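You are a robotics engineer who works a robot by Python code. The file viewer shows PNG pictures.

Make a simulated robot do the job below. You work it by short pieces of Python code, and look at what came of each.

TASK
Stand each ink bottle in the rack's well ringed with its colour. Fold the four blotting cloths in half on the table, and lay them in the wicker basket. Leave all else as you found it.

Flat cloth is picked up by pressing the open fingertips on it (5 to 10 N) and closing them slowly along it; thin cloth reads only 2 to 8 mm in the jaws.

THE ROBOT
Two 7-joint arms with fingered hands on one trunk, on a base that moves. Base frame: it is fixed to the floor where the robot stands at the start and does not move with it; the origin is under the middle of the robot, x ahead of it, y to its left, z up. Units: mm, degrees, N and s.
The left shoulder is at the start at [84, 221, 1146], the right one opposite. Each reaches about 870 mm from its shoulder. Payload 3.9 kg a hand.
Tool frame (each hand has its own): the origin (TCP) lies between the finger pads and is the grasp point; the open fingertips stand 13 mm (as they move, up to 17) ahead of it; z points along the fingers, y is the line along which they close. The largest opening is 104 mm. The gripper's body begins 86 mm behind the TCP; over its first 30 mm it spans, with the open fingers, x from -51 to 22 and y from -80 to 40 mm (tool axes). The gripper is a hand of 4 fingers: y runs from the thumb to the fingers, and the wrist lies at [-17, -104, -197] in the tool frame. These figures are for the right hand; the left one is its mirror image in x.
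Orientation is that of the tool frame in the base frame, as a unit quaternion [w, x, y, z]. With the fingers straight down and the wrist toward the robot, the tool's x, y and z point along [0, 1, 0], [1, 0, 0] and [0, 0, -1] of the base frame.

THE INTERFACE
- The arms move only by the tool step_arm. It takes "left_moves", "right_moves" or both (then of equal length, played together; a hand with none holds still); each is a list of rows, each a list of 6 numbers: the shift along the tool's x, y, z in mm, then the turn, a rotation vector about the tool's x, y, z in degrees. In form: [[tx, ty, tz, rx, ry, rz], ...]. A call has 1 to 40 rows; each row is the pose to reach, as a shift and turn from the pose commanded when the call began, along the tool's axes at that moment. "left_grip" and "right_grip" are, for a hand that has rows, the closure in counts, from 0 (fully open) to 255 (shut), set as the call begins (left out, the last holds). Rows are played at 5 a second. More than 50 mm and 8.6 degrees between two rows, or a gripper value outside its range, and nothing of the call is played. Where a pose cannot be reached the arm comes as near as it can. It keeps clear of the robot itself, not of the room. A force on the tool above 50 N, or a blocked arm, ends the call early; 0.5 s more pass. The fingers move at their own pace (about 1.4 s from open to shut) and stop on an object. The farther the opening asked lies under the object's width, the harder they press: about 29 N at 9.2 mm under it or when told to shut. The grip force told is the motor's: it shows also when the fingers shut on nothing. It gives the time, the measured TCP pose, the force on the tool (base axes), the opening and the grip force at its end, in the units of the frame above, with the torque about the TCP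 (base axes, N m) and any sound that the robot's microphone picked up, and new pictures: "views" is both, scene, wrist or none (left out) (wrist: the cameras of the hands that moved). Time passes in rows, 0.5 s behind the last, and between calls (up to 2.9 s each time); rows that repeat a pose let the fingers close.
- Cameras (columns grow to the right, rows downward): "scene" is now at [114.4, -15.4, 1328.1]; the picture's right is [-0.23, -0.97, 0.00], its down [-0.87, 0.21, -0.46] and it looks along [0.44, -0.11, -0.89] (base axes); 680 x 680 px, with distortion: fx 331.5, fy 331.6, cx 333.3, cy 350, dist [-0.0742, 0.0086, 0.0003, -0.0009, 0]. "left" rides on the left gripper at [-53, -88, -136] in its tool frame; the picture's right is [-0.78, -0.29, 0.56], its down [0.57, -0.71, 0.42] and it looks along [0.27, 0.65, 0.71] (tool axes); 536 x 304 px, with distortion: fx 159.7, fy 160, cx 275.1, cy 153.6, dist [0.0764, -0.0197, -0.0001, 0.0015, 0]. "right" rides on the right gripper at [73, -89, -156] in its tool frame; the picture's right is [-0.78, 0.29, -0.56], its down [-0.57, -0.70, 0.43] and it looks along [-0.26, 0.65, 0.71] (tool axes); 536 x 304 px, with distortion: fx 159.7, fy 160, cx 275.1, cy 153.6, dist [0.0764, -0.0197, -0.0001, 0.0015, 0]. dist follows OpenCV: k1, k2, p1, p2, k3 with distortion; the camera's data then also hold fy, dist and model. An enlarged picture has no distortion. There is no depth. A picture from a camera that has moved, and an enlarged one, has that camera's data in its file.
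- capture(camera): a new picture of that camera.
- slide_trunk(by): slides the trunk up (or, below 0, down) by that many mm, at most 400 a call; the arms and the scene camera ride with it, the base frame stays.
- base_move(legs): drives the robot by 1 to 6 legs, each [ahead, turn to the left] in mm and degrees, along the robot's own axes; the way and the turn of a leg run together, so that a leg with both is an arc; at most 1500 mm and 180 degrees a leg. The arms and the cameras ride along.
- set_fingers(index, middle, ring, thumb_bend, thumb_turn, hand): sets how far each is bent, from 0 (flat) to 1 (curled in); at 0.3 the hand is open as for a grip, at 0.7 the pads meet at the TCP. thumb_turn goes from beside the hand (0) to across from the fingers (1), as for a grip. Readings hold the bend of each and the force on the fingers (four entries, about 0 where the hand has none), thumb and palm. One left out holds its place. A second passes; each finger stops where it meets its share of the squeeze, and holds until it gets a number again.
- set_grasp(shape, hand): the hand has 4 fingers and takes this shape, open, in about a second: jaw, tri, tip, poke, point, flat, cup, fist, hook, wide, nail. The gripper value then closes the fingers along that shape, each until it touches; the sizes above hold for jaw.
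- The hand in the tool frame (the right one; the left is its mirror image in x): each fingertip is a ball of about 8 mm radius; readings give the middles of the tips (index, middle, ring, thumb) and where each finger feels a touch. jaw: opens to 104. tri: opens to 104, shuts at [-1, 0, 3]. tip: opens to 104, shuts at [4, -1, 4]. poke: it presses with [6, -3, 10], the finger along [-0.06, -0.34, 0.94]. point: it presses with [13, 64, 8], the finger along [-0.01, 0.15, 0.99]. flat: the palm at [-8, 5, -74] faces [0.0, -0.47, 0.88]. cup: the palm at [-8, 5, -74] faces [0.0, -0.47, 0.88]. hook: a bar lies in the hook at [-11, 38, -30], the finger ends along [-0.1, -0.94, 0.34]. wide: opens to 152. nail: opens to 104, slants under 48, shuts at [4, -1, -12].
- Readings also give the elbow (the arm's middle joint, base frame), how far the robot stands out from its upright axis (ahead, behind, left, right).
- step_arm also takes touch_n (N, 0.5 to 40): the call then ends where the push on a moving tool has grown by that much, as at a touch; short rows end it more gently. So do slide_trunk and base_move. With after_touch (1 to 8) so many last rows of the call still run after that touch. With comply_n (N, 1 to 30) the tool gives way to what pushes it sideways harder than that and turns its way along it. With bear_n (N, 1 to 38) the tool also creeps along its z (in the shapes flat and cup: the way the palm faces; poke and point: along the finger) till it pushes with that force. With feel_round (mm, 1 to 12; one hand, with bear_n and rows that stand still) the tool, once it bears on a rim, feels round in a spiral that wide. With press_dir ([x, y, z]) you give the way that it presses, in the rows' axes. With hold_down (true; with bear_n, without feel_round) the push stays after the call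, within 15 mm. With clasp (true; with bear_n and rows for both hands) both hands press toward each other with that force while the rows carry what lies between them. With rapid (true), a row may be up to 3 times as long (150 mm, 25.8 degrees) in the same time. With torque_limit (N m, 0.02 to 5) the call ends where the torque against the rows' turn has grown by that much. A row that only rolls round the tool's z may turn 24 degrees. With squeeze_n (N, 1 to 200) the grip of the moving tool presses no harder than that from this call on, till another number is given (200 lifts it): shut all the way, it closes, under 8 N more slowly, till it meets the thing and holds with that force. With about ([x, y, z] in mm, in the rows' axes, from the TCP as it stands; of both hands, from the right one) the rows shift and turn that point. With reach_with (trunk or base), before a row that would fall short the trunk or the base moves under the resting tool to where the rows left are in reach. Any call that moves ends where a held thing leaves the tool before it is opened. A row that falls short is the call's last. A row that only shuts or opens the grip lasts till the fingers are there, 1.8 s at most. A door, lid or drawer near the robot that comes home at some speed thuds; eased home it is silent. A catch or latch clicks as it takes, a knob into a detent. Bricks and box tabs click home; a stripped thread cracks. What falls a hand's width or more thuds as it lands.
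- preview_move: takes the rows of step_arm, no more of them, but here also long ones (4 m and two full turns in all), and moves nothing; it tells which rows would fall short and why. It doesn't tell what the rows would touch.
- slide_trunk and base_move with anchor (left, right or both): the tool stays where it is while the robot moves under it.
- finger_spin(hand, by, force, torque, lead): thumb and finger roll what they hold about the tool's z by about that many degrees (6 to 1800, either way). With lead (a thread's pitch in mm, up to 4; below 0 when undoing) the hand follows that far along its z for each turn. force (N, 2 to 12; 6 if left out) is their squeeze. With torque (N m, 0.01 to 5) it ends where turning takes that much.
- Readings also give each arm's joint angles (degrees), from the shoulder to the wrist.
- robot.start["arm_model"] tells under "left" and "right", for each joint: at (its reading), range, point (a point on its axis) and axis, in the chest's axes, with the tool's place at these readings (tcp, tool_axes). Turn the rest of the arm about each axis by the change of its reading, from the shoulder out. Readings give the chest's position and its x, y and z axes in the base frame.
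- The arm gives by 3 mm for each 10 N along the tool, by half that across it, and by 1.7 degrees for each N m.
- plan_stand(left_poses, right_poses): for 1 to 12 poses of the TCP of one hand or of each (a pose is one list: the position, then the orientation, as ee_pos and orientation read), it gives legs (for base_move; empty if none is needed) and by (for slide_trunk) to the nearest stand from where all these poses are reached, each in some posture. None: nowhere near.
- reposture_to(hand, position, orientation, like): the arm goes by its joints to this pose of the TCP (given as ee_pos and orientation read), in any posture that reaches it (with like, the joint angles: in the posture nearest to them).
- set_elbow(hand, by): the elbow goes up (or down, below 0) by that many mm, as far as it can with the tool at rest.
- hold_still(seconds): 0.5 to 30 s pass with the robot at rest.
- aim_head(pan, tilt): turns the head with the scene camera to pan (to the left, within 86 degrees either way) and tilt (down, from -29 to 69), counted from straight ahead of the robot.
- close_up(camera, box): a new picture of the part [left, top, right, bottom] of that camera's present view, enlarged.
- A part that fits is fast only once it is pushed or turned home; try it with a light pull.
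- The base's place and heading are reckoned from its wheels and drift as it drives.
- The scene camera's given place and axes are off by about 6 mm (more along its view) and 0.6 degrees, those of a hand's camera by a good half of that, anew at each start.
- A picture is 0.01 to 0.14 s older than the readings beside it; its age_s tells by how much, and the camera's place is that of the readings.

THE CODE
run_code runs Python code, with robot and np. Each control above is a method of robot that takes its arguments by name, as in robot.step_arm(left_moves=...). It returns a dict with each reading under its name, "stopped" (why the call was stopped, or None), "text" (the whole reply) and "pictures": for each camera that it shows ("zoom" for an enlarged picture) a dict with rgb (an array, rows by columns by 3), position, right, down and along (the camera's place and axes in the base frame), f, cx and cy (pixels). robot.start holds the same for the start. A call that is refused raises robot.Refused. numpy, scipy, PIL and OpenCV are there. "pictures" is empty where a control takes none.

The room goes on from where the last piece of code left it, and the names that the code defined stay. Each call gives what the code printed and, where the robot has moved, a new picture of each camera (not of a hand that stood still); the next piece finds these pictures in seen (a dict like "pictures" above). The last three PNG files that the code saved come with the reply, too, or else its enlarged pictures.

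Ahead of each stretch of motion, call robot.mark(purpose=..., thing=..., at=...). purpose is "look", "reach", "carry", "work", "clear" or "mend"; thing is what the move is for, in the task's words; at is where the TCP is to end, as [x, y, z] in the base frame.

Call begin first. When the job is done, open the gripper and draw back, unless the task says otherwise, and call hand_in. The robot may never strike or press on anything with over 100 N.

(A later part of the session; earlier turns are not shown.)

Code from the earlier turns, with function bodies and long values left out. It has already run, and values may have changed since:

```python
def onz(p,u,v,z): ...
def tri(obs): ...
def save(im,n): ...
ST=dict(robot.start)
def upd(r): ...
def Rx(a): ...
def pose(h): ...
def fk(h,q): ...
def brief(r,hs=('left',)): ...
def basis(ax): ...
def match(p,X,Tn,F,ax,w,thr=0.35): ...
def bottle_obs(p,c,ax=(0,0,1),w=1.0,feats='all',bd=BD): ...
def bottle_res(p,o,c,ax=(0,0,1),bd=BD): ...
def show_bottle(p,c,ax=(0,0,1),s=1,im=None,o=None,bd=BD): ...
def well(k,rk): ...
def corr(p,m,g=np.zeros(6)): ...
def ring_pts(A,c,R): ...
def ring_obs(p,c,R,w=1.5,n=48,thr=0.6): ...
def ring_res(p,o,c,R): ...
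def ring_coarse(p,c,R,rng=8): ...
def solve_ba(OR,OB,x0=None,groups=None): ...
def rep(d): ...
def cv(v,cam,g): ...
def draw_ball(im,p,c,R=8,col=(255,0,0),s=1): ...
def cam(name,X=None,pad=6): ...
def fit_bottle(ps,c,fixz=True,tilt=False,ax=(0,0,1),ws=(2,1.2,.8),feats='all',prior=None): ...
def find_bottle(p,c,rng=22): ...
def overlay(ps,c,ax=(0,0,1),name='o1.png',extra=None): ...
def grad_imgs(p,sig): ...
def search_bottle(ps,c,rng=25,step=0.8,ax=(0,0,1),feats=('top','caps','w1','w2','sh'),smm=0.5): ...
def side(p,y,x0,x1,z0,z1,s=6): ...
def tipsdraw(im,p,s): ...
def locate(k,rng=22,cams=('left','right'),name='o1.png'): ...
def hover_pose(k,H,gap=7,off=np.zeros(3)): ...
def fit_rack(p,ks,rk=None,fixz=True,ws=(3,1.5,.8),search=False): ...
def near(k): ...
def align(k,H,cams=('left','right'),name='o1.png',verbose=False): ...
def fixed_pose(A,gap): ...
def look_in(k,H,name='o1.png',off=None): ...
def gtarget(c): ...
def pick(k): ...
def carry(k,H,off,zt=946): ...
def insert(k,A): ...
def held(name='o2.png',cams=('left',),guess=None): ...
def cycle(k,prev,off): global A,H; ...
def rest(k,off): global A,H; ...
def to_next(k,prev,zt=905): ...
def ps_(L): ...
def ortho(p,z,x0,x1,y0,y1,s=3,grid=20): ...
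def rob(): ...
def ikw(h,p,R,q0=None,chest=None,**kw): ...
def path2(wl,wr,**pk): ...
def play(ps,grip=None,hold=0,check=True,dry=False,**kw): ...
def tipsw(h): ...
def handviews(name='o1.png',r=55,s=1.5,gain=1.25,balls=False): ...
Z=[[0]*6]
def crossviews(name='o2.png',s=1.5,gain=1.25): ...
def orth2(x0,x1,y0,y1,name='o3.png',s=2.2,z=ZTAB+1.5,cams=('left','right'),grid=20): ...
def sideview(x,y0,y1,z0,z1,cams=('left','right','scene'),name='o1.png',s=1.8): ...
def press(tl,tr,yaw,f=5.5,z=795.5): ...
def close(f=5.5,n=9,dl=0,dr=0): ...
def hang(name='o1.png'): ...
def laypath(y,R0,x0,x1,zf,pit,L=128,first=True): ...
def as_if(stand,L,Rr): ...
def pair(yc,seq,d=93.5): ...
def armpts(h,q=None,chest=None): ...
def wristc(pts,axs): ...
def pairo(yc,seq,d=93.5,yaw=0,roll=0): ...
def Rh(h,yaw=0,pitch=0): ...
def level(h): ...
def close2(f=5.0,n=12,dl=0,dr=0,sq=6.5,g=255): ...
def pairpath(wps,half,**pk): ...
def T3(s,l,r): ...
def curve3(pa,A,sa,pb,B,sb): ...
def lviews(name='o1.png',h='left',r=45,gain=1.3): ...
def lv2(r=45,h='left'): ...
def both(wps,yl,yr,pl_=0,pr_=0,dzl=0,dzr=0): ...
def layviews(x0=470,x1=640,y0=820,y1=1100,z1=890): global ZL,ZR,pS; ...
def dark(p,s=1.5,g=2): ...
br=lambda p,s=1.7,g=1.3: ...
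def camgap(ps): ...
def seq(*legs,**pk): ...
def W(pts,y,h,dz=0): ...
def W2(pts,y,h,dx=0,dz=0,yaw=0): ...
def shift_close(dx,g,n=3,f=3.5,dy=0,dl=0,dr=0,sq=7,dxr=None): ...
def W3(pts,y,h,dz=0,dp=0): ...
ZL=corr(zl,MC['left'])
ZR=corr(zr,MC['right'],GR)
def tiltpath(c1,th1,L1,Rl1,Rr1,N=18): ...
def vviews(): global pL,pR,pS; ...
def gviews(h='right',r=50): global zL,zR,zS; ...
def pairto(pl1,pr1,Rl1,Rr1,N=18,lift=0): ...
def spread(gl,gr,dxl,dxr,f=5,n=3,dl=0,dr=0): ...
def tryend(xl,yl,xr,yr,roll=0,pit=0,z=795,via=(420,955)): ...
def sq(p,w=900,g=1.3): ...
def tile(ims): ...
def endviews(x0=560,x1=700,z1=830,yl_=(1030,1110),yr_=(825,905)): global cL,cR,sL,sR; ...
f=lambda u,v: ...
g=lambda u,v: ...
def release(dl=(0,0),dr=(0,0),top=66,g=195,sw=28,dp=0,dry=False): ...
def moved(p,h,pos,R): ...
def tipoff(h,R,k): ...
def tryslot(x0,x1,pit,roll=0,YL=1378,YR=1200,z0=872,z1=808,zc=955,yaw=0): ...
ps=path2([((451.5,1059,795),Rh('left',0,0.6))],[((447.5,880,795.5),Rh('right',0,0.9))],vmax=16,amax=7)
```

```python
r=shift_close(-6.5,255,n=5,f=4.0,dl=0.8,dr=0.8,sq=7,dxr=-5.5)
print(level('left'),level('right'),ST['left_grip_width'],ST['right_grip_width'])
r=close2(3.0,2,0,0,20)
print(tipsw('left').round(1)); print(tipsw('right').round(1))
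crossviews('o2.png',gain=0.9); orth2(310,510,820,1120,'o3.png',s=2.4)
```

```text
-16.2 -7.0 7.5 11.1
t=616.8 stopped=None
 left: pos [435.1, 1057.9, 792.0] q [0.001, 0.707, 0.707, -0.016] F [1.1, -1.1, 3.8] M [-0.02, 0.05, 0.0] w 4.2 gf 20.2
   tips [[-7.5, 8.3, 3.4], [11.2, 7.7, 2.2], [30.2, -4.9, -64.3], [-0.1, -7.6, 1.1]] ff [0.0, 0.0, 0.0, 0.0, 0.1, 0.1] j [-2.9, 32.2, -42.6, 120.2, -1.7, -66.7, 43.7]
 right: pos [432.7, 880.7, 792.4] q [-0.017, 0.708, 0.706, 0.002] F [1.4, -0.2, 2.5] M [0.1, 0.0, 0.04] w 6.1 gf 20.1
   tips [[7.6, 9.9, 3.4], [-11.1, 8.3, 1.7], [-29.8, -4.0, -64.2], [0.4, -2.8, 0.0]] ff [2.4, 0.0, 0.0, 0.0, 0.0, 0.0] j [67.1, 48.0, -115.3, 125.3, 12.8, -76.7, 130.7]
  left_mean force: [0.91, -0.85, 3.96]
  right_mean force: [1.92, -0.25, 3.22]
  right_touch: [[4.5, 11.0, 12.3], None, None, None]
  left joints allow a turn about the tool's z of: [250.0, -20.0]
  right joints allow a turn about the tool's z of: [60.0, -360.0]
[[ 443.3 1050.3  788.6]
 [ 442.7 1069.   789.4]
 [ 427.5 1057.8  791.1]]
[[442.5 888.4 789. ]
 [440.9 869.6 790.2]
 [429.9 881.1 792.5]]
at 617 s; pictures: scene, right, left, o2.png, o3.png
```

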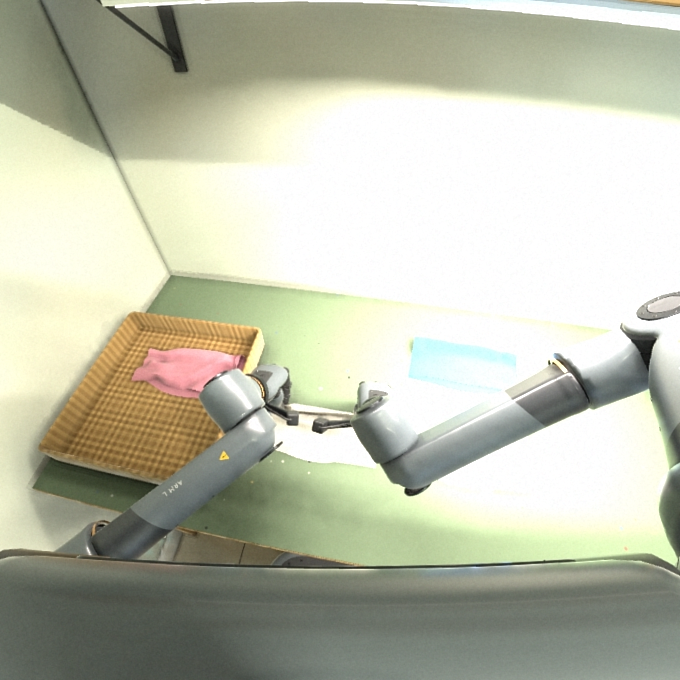

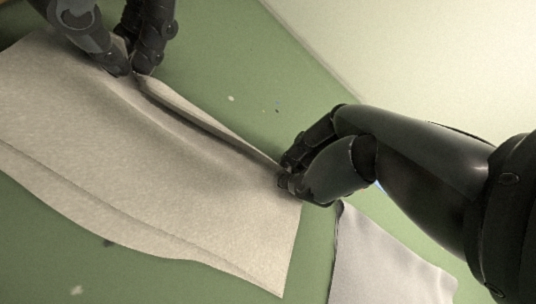

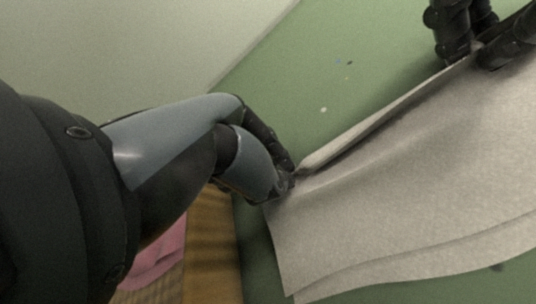

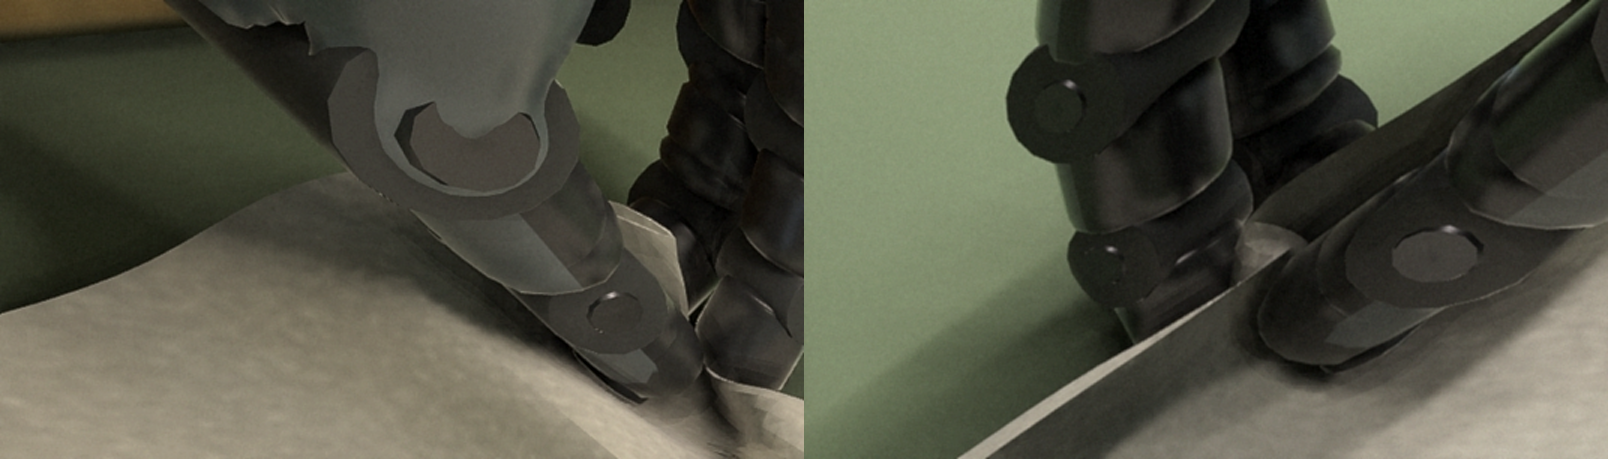

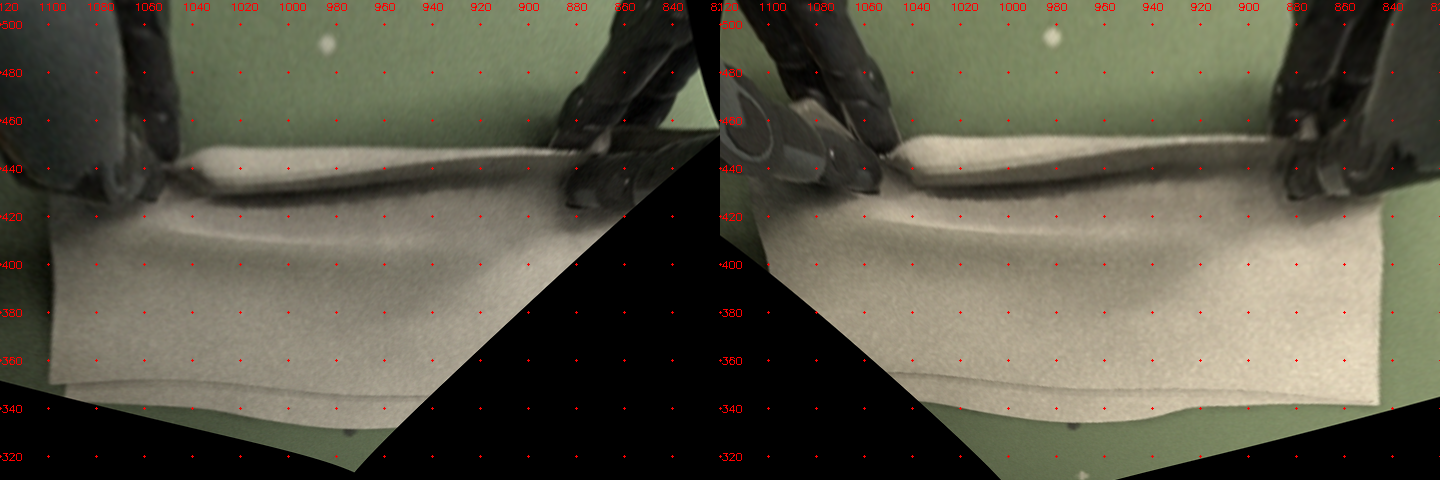

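```python
robot.mark(purpose='carry',thing='cream blotting cloth',at=[405.,1057.,935.])
ps=path2([((432,1057,830),Rh('left',0,1),20),((405,1057,935),Rh('left',0,2))],[((430,881.5,830),Rh('right',0,1),20),((405,881.5,935),Rh('right',0,2))],vmax=15,amax=3.5)
print(camgap(ps),len(ps['left']))
r=play(ps,hold=1); brief(r,('left','right'))
layviews(350,450,820,1110,935)
```

```text
60 14
t=620.3 stopped=None
 left: pos [405.9, 1057.9, 932.8] q [-0.009, 0.707, 0.707, -0.024] F [0.3, -0.2, 0.2] M [0.0, 0.06, -0.01] w 2.3 gf 19.9
   tips [[-6.3, 5.5, 2.8], [10.8, 5.4, 2.3], [30.2, -4.9, -64.3], [-0.6, -4.9, 1.7]] ff [0.0, 0.0, 0.0, 0.0, 0.1, 0.0] j [2.0, 32.6, -36.5, 142.1, 7.1, -93.3, 41.3]
 right: pos [405.7, 881.3, 933.6] q [-0.025, 0.706, 0.707, -0.007] F [0.4, -0.2, -0.4] M [0.07, 0.03, 0.03] w 6.0 gf 19.9
   tips [[8.1, 9.7, 3.6], [-11.1, 8.3, 1.7], [-29.8, -4.0, -64.2], [0.4, -2.8, 0.0]] ff [0.0, 0.0, 0.1, 0.0, 0.0, 0.0] j [32.6, 47.0, -68.7, 143.9, 11.8, -105.1, 94.7]
  left joints allow a turn about the tool's z of: [250.0, -20.0]
  right joints allow a turn about the tool's z of: [10.0, -280.0]
at 621 s; pictures: scene, right, left, o3.png, o1.png, o2.png
```

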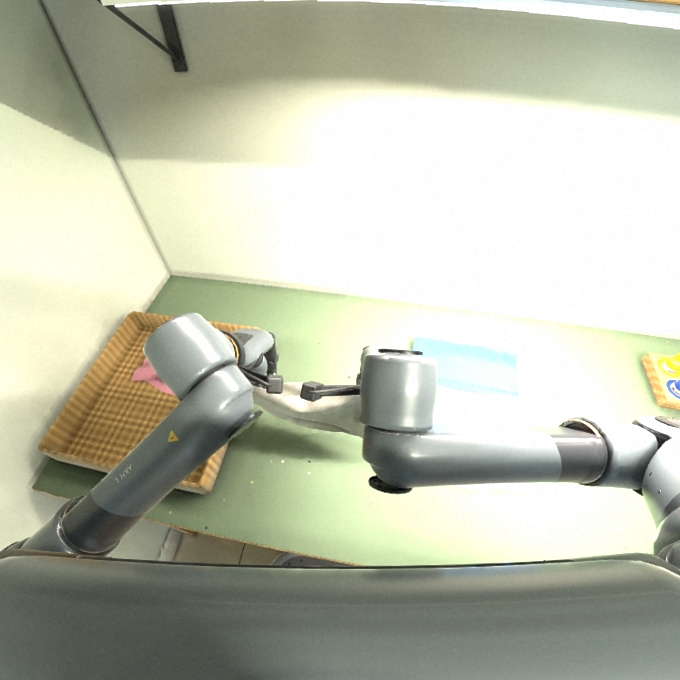

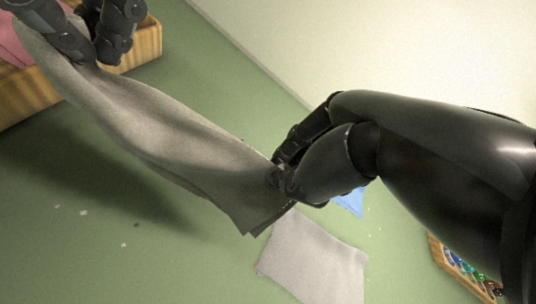

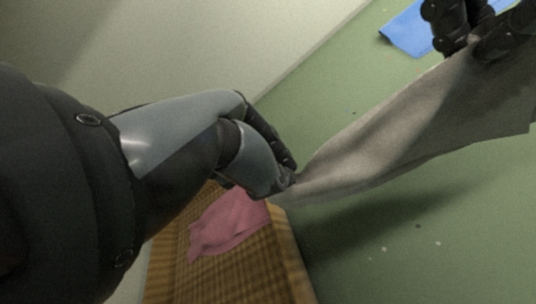

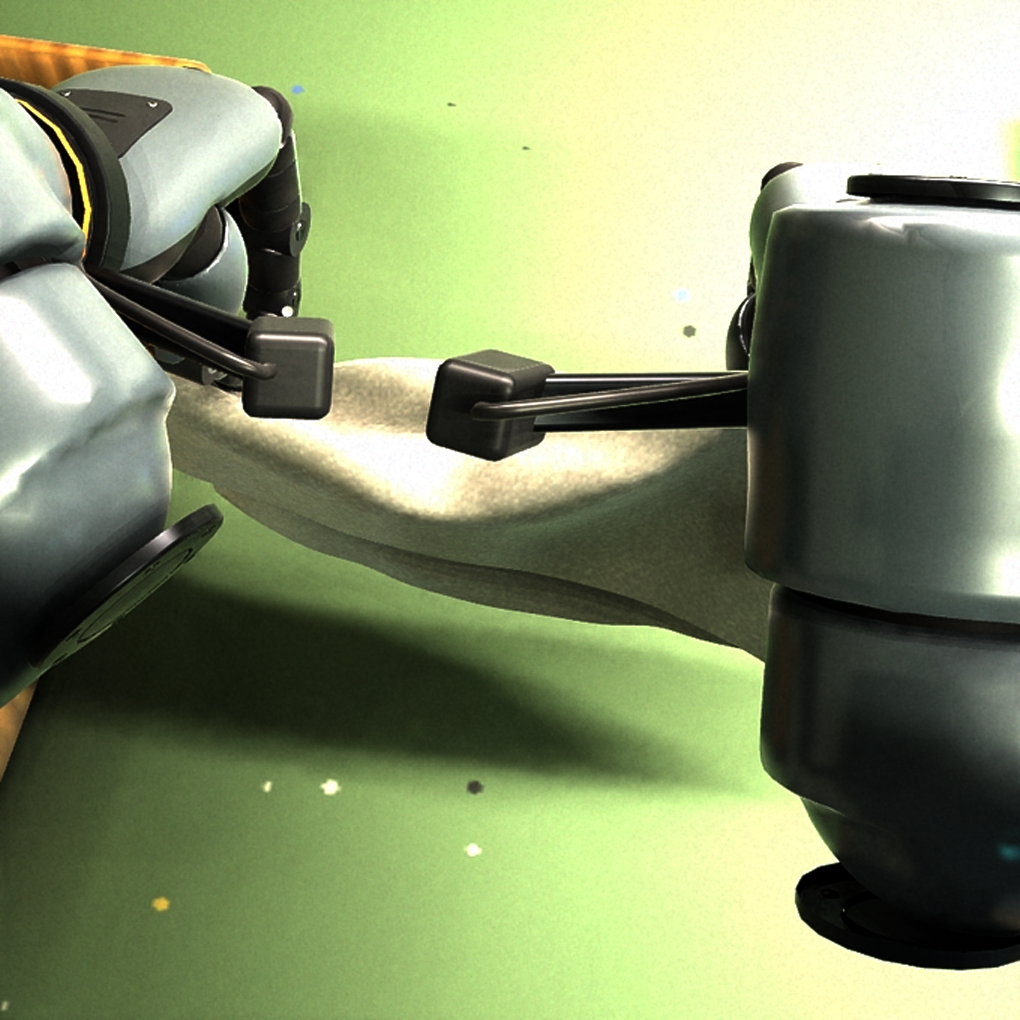

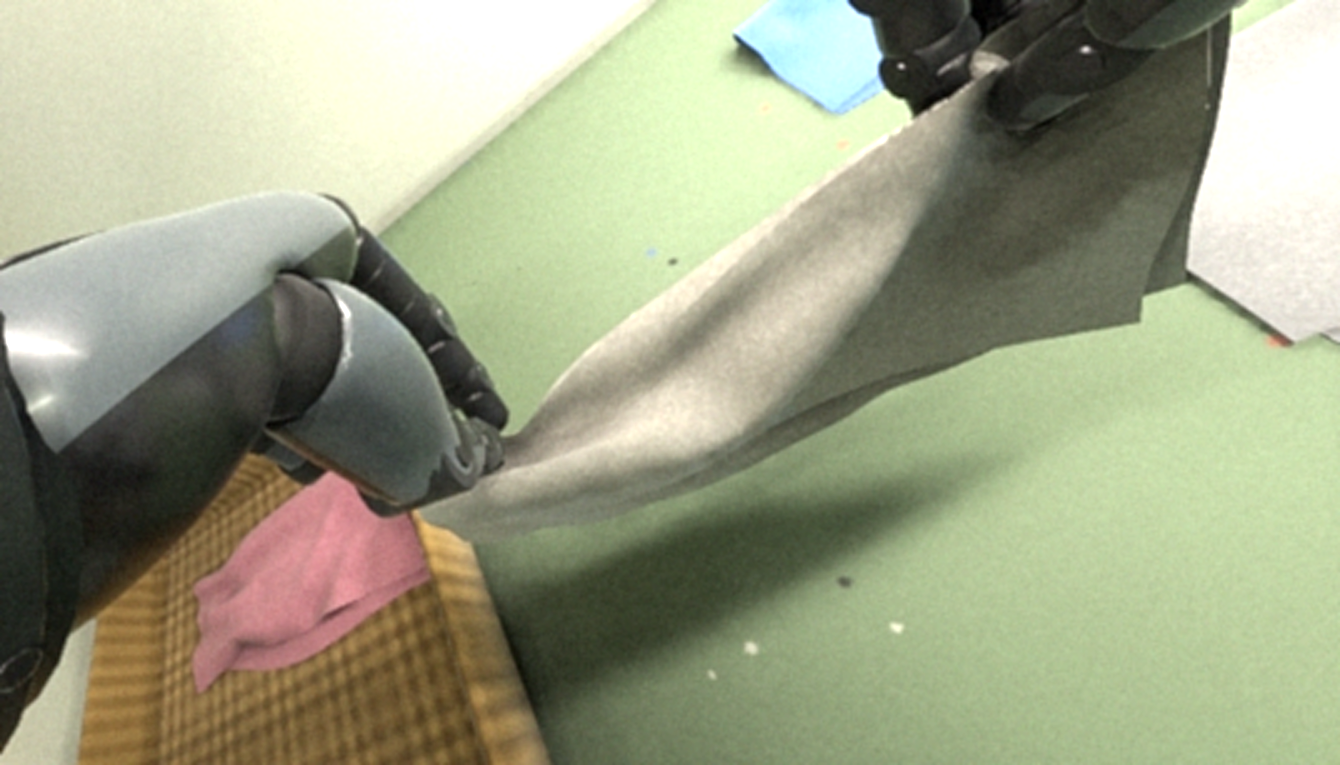

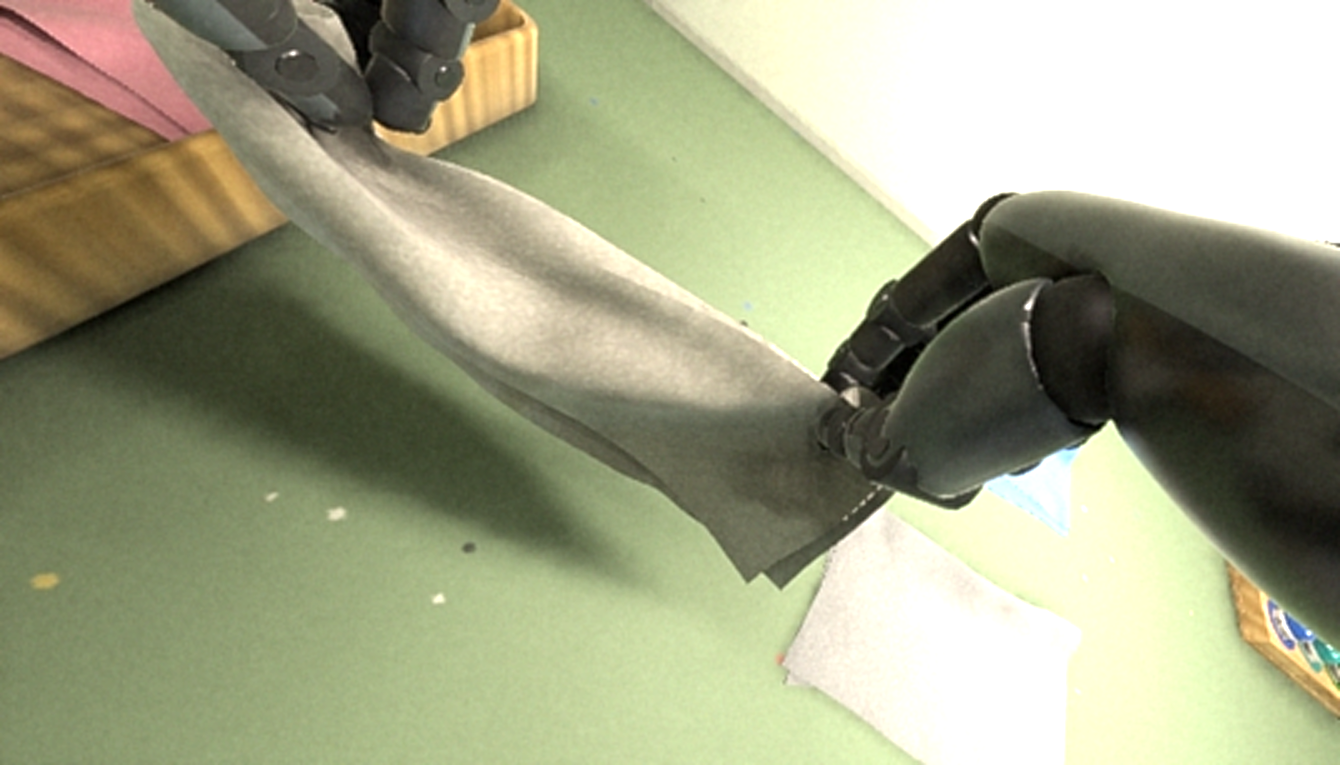

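```python
print('top R',tri([(ZL,*f(1141,322)),(ZR,*f(747,582))]),'bot R',tri([(ZL,*f(1187,284)),(ZR,*f(783,589))]))
YL,YR=1383,1207
wl=[((395,1070,962),Rh('left',0,2),30),((305,YL-28,962),Rh('left',0,8),50),((290,YL,930),Rh('left',0,12),20),((290,YL,898),Rh('left',0,14))]
wr=[((395,894,962),Rh('right',0,2),30),((305,YR-28,962),Rh('right',0,8),50),((290,YR,930),Rh('right',0,12),20),((290,YR,898),Rh('right',0,14))]
ps=path2(wl,wr,vmax=24,amax=4.5); print(len(ps['left']),camgap(ps))
pts=[(310,878,16,12),(345,856,18,15),(372,828,18,15),(384,812,18)]
t=play(seq((wl,wr),(W3(pts,YL,'left'),W3(pts,YR,'right')),vmax=30,amax=8),dry=True); print(t)
```

```text
top R (array([360.08, 858.18, 841.34]), [0.9, 0.9]) bot R (array([365.43, 836.8 , 835.46]), [1.4, 1.4])
22 61
left hand would fall short: row 5, 6 (row 5: the arm would meet the robot's body; short by 26.0 mm and 1.0 degrees; another posture of the arm reaches the last pose; with reach_with the robot looks for a place from which the rows are in reach)
right hand would fall short: row 5, 6, 7, 8, 9, 10 (row 5: the arm would meet the other arm; short by 7.0 mm and 0.0 degrees; the last pose is in reach with the trunk moved by -250.0 mm; with reach_with the robot looks for a place from which the rows are in reach)
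left fingertips at the last pose, as now bent (base frame): [[388.0, 1376.0, 808.0], [387.0, 1394.0, 809.0], [398.0, 1414.0, 874.0], [378.0, 1383.0, 813.0]]
right fingertips at the last pose, as now bent (base frame): [[393.0, 1215.0, 805.0], [391.0, 1196.0, 807.0], [401.0, 1176.0, 873.0], [382.0, 1208.0, 813.0]]
at 621 s; pictures: scene
```

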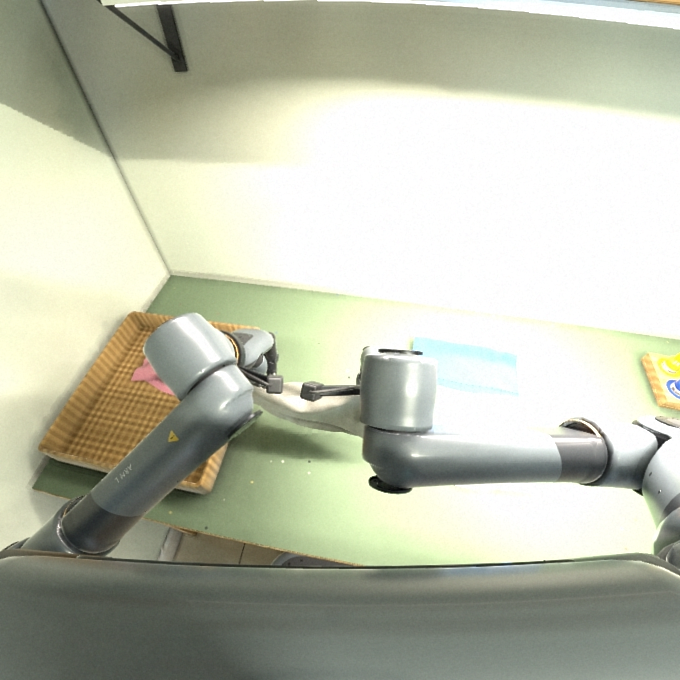

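```python
def carry(xm,x0,pit,zc=960,zend=898,YL=1383,YR=1207,pm=4,ym=40):
    pl,_=pose('left'); pr,_=pose('right'); d=YL-YR
    wl=[((xm,pl[1]+25,zc),Rh('left',0,pm),30),((xm-15,YL-ym-30,zc),Rh('left',0,pm+3),70),((x0,YL,zc-15),Rh('left',0,pit-2),25),((x0,YL,zend),Rh('left',0,pit))]
    wr=[((w[0][0],w[0][1]-d,w[0][2]),Rh('right',0,p))+tuple(w[2:]) for w,p in zip(wl,(pm,pm+3,pit-2,pit))]
    return wl,wr
def short(t): return 'ok' if 'fall short' not in t else ' | '.join(l[:140] for l in t.split('\n') if 'fall short' in l)
for xm in (420,445):
  for x0,pit in ((290,14),(300,14),(290,22)):
    wl,wr=carry(xm,x0,pit)
    ps=path2(wl,wr,vmax=26,amax=5)
    print(xm,x0,pit,len(ps['left']),short(play(ps,dry=True)))
```

```text
420 290 14 22 ok
420 300 14 22 ok
420 290 22 22 ok
445 290 14 23 ok
445 300 14 23 ok
445 290 22 23 ok
at 621 s; pictures: scene
```

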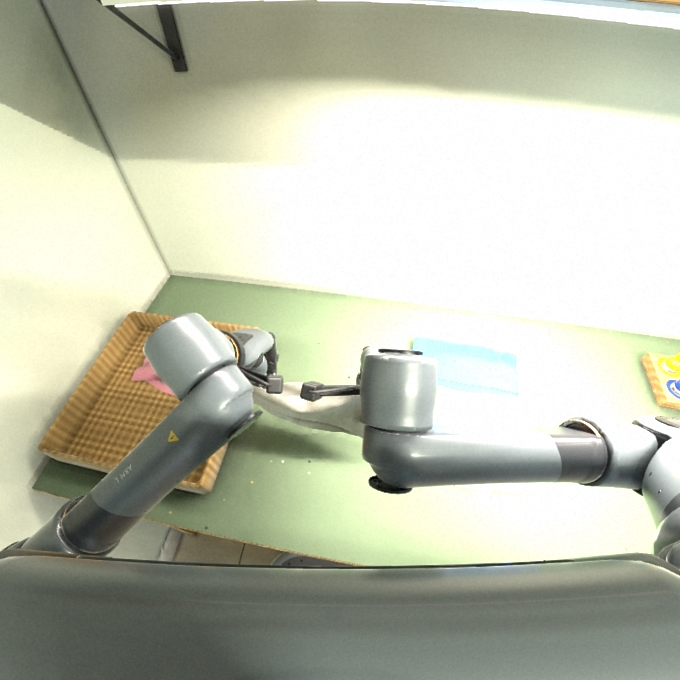

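```python
robot.mark(purpose='carry',thing='cream blotting cloth',at=[312.,1383.,898.])
wl,wr=carry(425,312,12)
ps=path2(wl,wr,vmax=24,amax=4.5); print(len(ps['left']),camgap(ps))
r=play(ps,hold=1); brief(r,('left','right')); print(ST['left_elbow'],ST['right_elbow'])
layviews(250,370,1140,1430,900)
```

```text
23 61
t=626.2 stopped=None
 left: pos [311.4, 1383.3, 898.1] q [-0.068, 0.702, 0.704, -0.081] F [0.2, 0.1, 0.5] M [-0.02, 0.05, -0.01] w 2.2 gf 20.6
   tips [[-6.3, 5.5, 2.8], [10.8, 5.4, 2.3], [30.2, -4.9, -64.3], [-0.6, -4.9, 1.7]] ff [0.0, 0.0, 0.1, 0.0, 0.0, 0.1] j [-20.7, 37.1, 23.2, 126.6, 50.6, -87.6, -7.3]
 right: pos [312.7, 1207.9, 898.1] q [-0.086, 0.706, 0.7, -0.064] F [0.3, -0.5, 0.0] M [0.09, 0.04, 0.03] w 5.9 gf 20.0
   tips [[8.1, 9.7, 3.6], [-11.1, 8.3, 1.7], [-29.8, -4.0, -64.2], [0.4, -2.8, 0.0]] ff [0.1, 0.0, 0.0, 0.1, 0.0, 0.1] j [90.5, -8.4, -91.9, 86.9, 62.5, -85.5, 128.6]
  left joints allow a turn about the tool's z of: [190.0, -10.0]
  right joints allow a turn about the tool's z of: [10.0, -90.0]
[-59.1, 1273.0, 1006.9] [360.9, 862.0, 1199.1]
at 626 s; pictures: scene, right, left, o3.png, o1.png, o2.png
```

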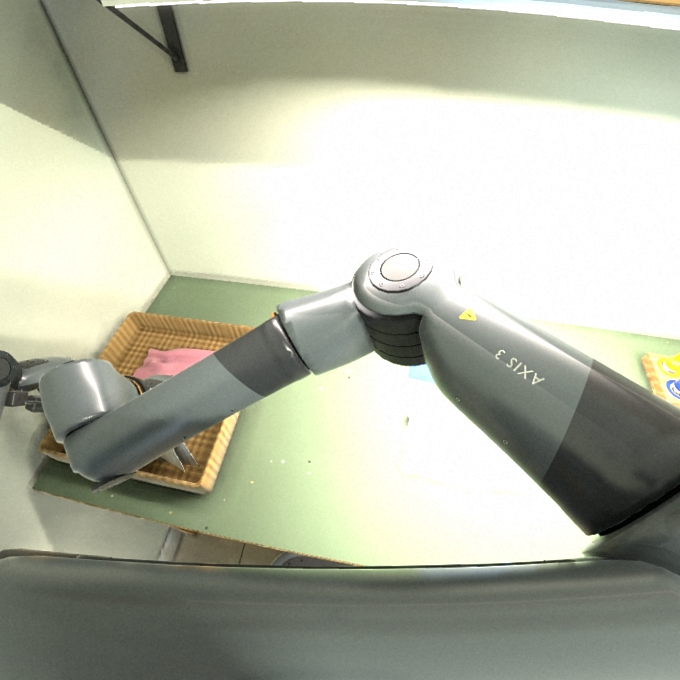

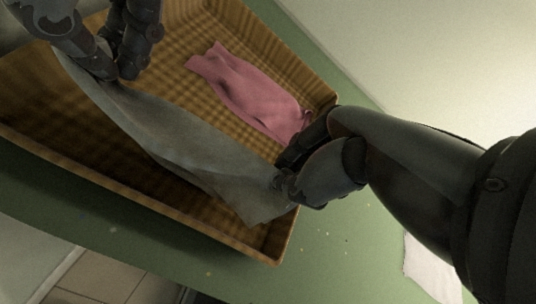

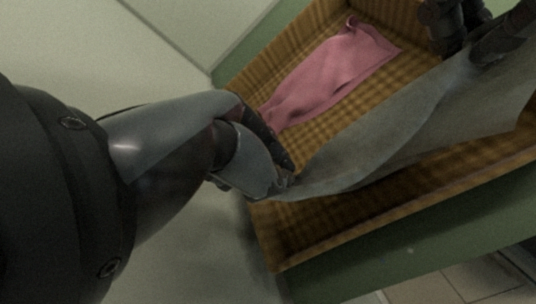

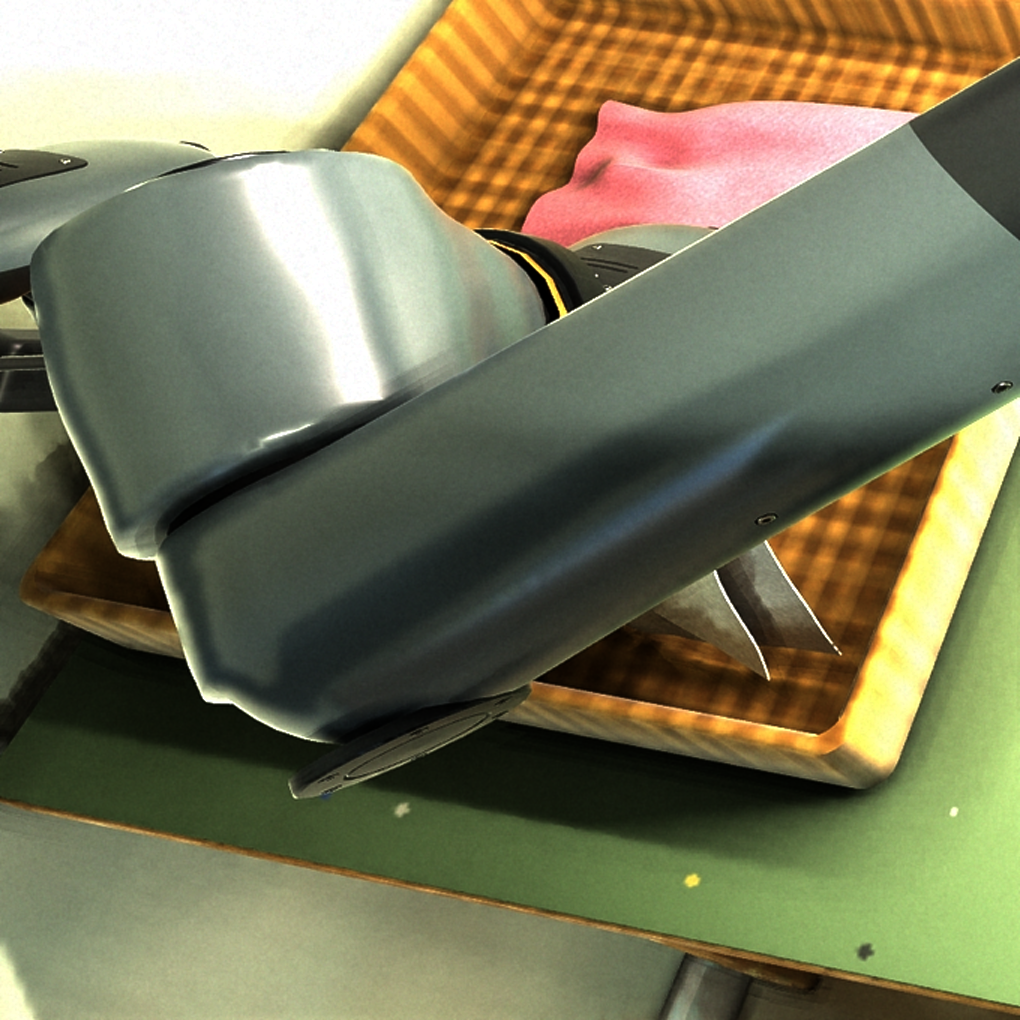

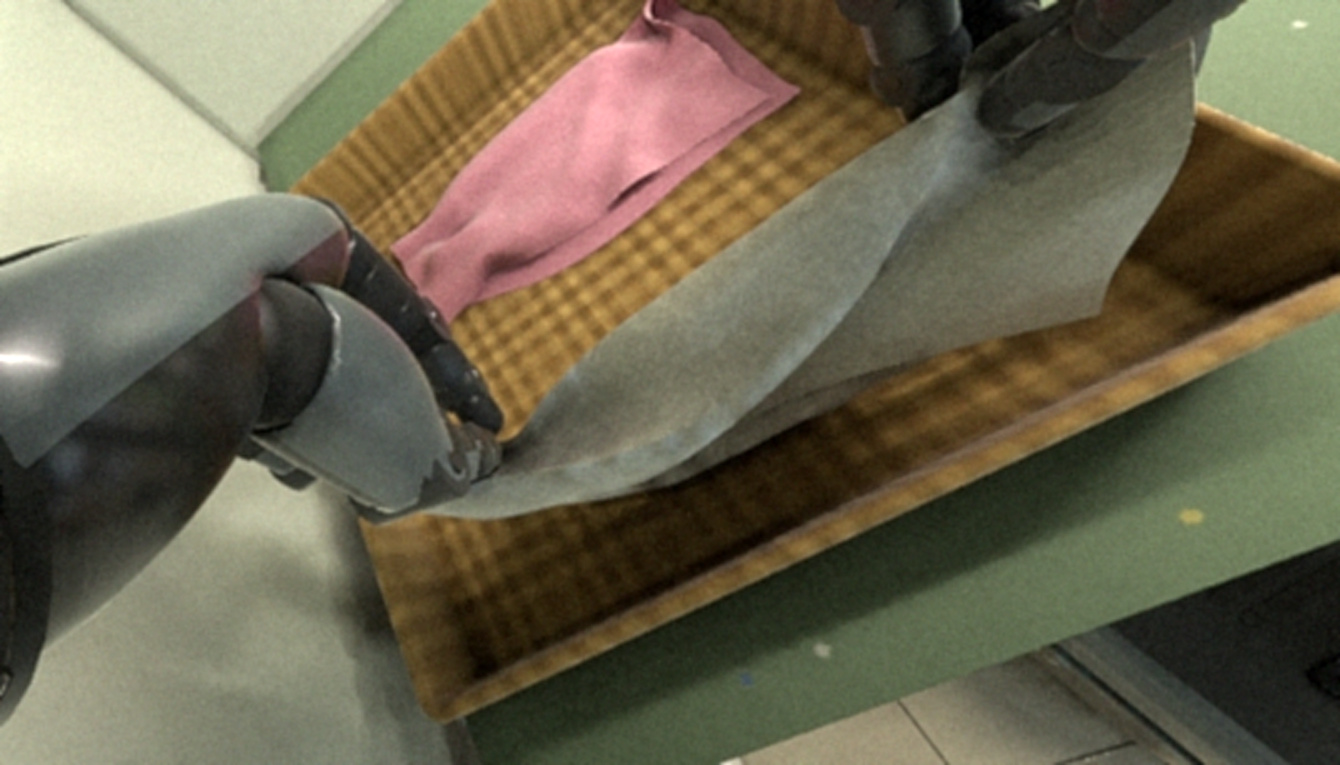

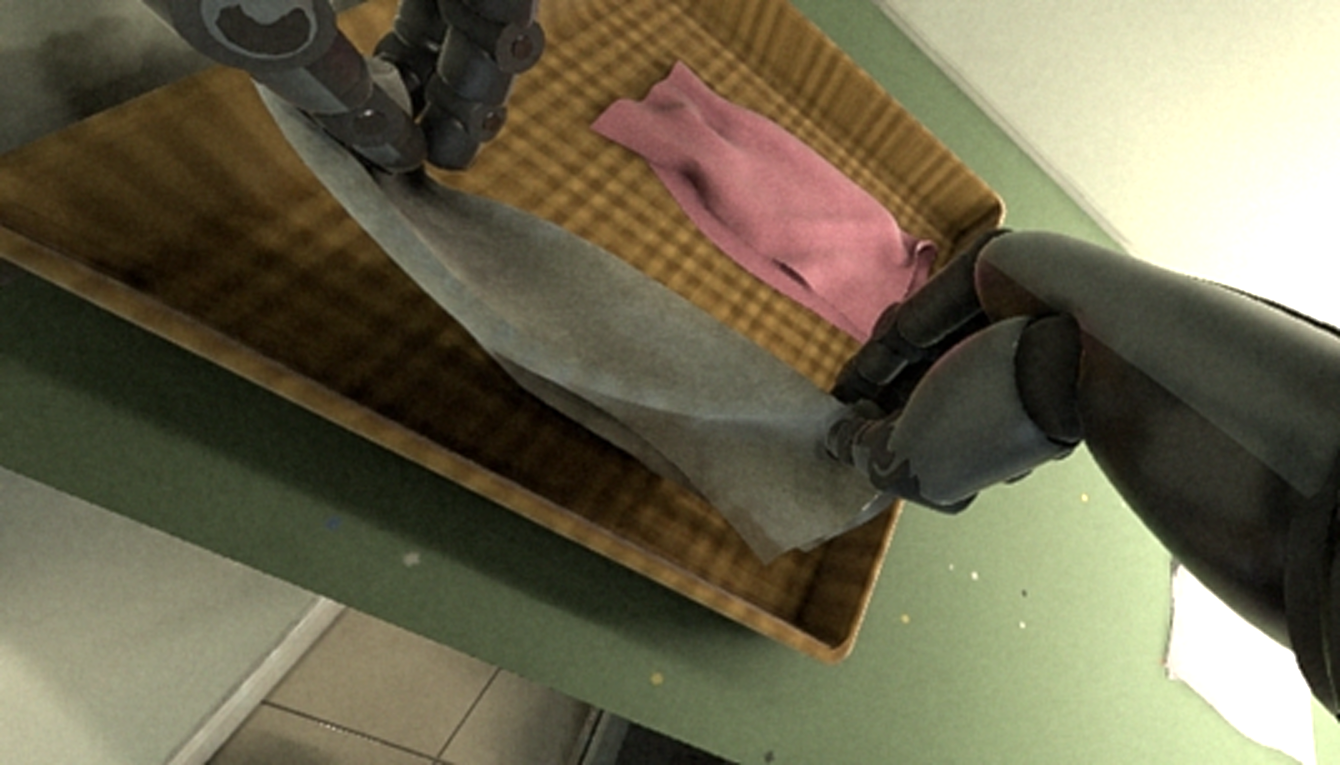

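```python
A=moved(ZL,'left',(405.9,1057.9,932.8),Rh('left',0,2))
for z in (830,840,850): print(z,[onz(A,*f(u,v),z).round()[:2].tolist() for u,v in ((470,541),(600,522),(700,485),(880,398))])
print('now top R',tri([(ZL,*f(1101,316)),(ZR,*f(766,565))]))
for z in (800,815): print(z,[onz(ZL,*f(u,v),z).round()[:2].tolist() for u,v in ((470,520),(660,487),(760,443),(900,380))])
X=np.array([(x,y,z) for x in (270,350) for y in (1330,1430) for z in (790,900)],float)
b=cam('left',X,0); c=cam('right',X,0)
save(br(b,1.5,1.8),'o1.png'); save(br(c,1.5,1.8),'o2.png')
```

```text
830 [[414.0, 1114.0], [390.0, 1046.0], [384.0, 999.0], [380.0, 922.0]]
840 [[411.0, 1110.0], [387.0, 1045.0], [381.0, 999.0], [378.0, 925.0]]
850 [[407.0, 1106.0], [385.0, 1043.0], [378.0, 1000.0], [376.0, 929.0]]
now top R (array([ 260.19, 1184.4 ,  811.84]), [1.9, 1.9])
800 [[311.0, 1433.0], [279.0, 1339.0], [275.0, 1293.0], [271.0, 1237.0]]
815 [[308.0, 1427.0], [278.0, 1339.0], [274.0, 1296.0], [270.0, 1243.0]]
at 626 s; pictures: o1.png, o2.png
```

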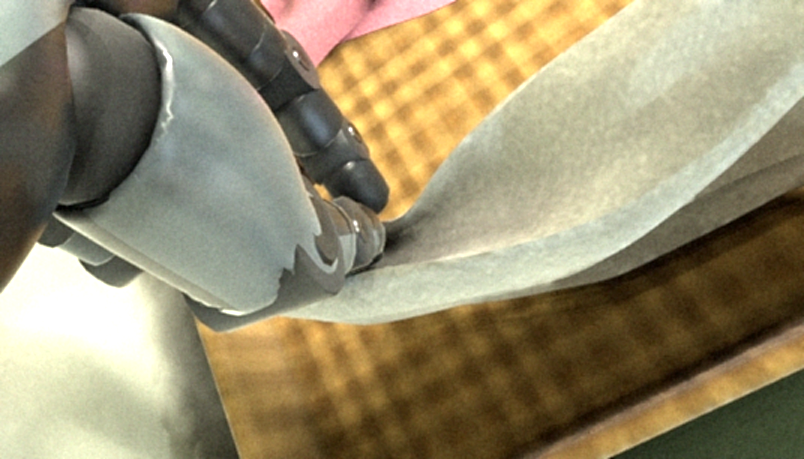

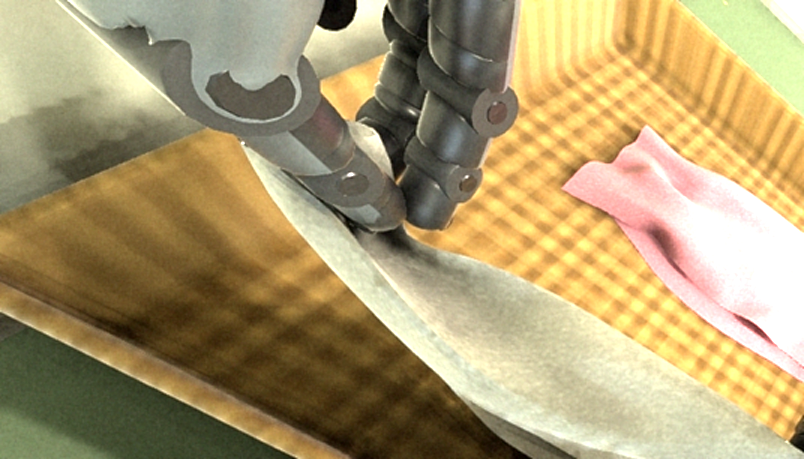

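```python
robot.mark(purpose='carry',thing='cream blotting cloth',at=[352.,1383.,862.])
YL,YR=1383.5,1207.5
wl=[((290,YL-1,896),Rh('left',0,27),8),((312,YL,880),Rh('left',0,28),15),((352,YL,862),Rh('left',0,26))]
wr=[((312,YR,893),Rh('right',0,12),8),((325,YR,880),Rh('right',0,13),15),((352,YR,862),Rh('right',0,14))]
ps=path2(wl,wr,vmax=12,amax=4,rmax=4); print(len(ps['left']),camgap(ps))
print([round(float(np.linalg.norm(a[0]-b[0])),1) for a,b in zip(ps['left'],ps['right'])])
print(short(play(ps,dry=True)))
```

```text
13 56
[175.4, 175.5, 175.8, 176.5, 177.6, 178.1, 177.8, 177.4, 176.9, 176.3, 176.1, 176.0, 176.0]
ok
at 626 s; pictures: scene
```

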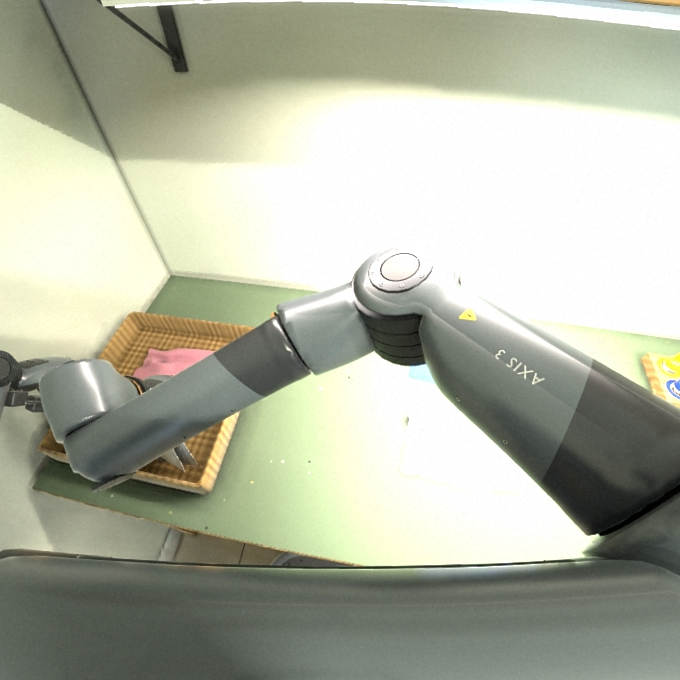

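```python
r=play(ps); print(ST['stopped'],pose('left')[0],pose('right')[0],ST['left_fingertips'],ST['right_fingertips'])
layviews(250,400,1140,1430,870)
```

```text
None [ 351.9 1383.6  861.5] [ 351.4 1207.8  860.8] [[-6.3, 5.5, 2.8], [10.8, 5.4, 2.3], [30.2, -4.9, -64.3], [-0.6, -4.9, 1.7]] [[8.1, 9.7, 3.6], [-11.1, 8.3, 1.7], [-29.8, -4.0, -64.2], [0.4, -2.8, 0.0]]
at 629 s; pictures: scene, right, left, o3.png, o1.png, o2.png
```

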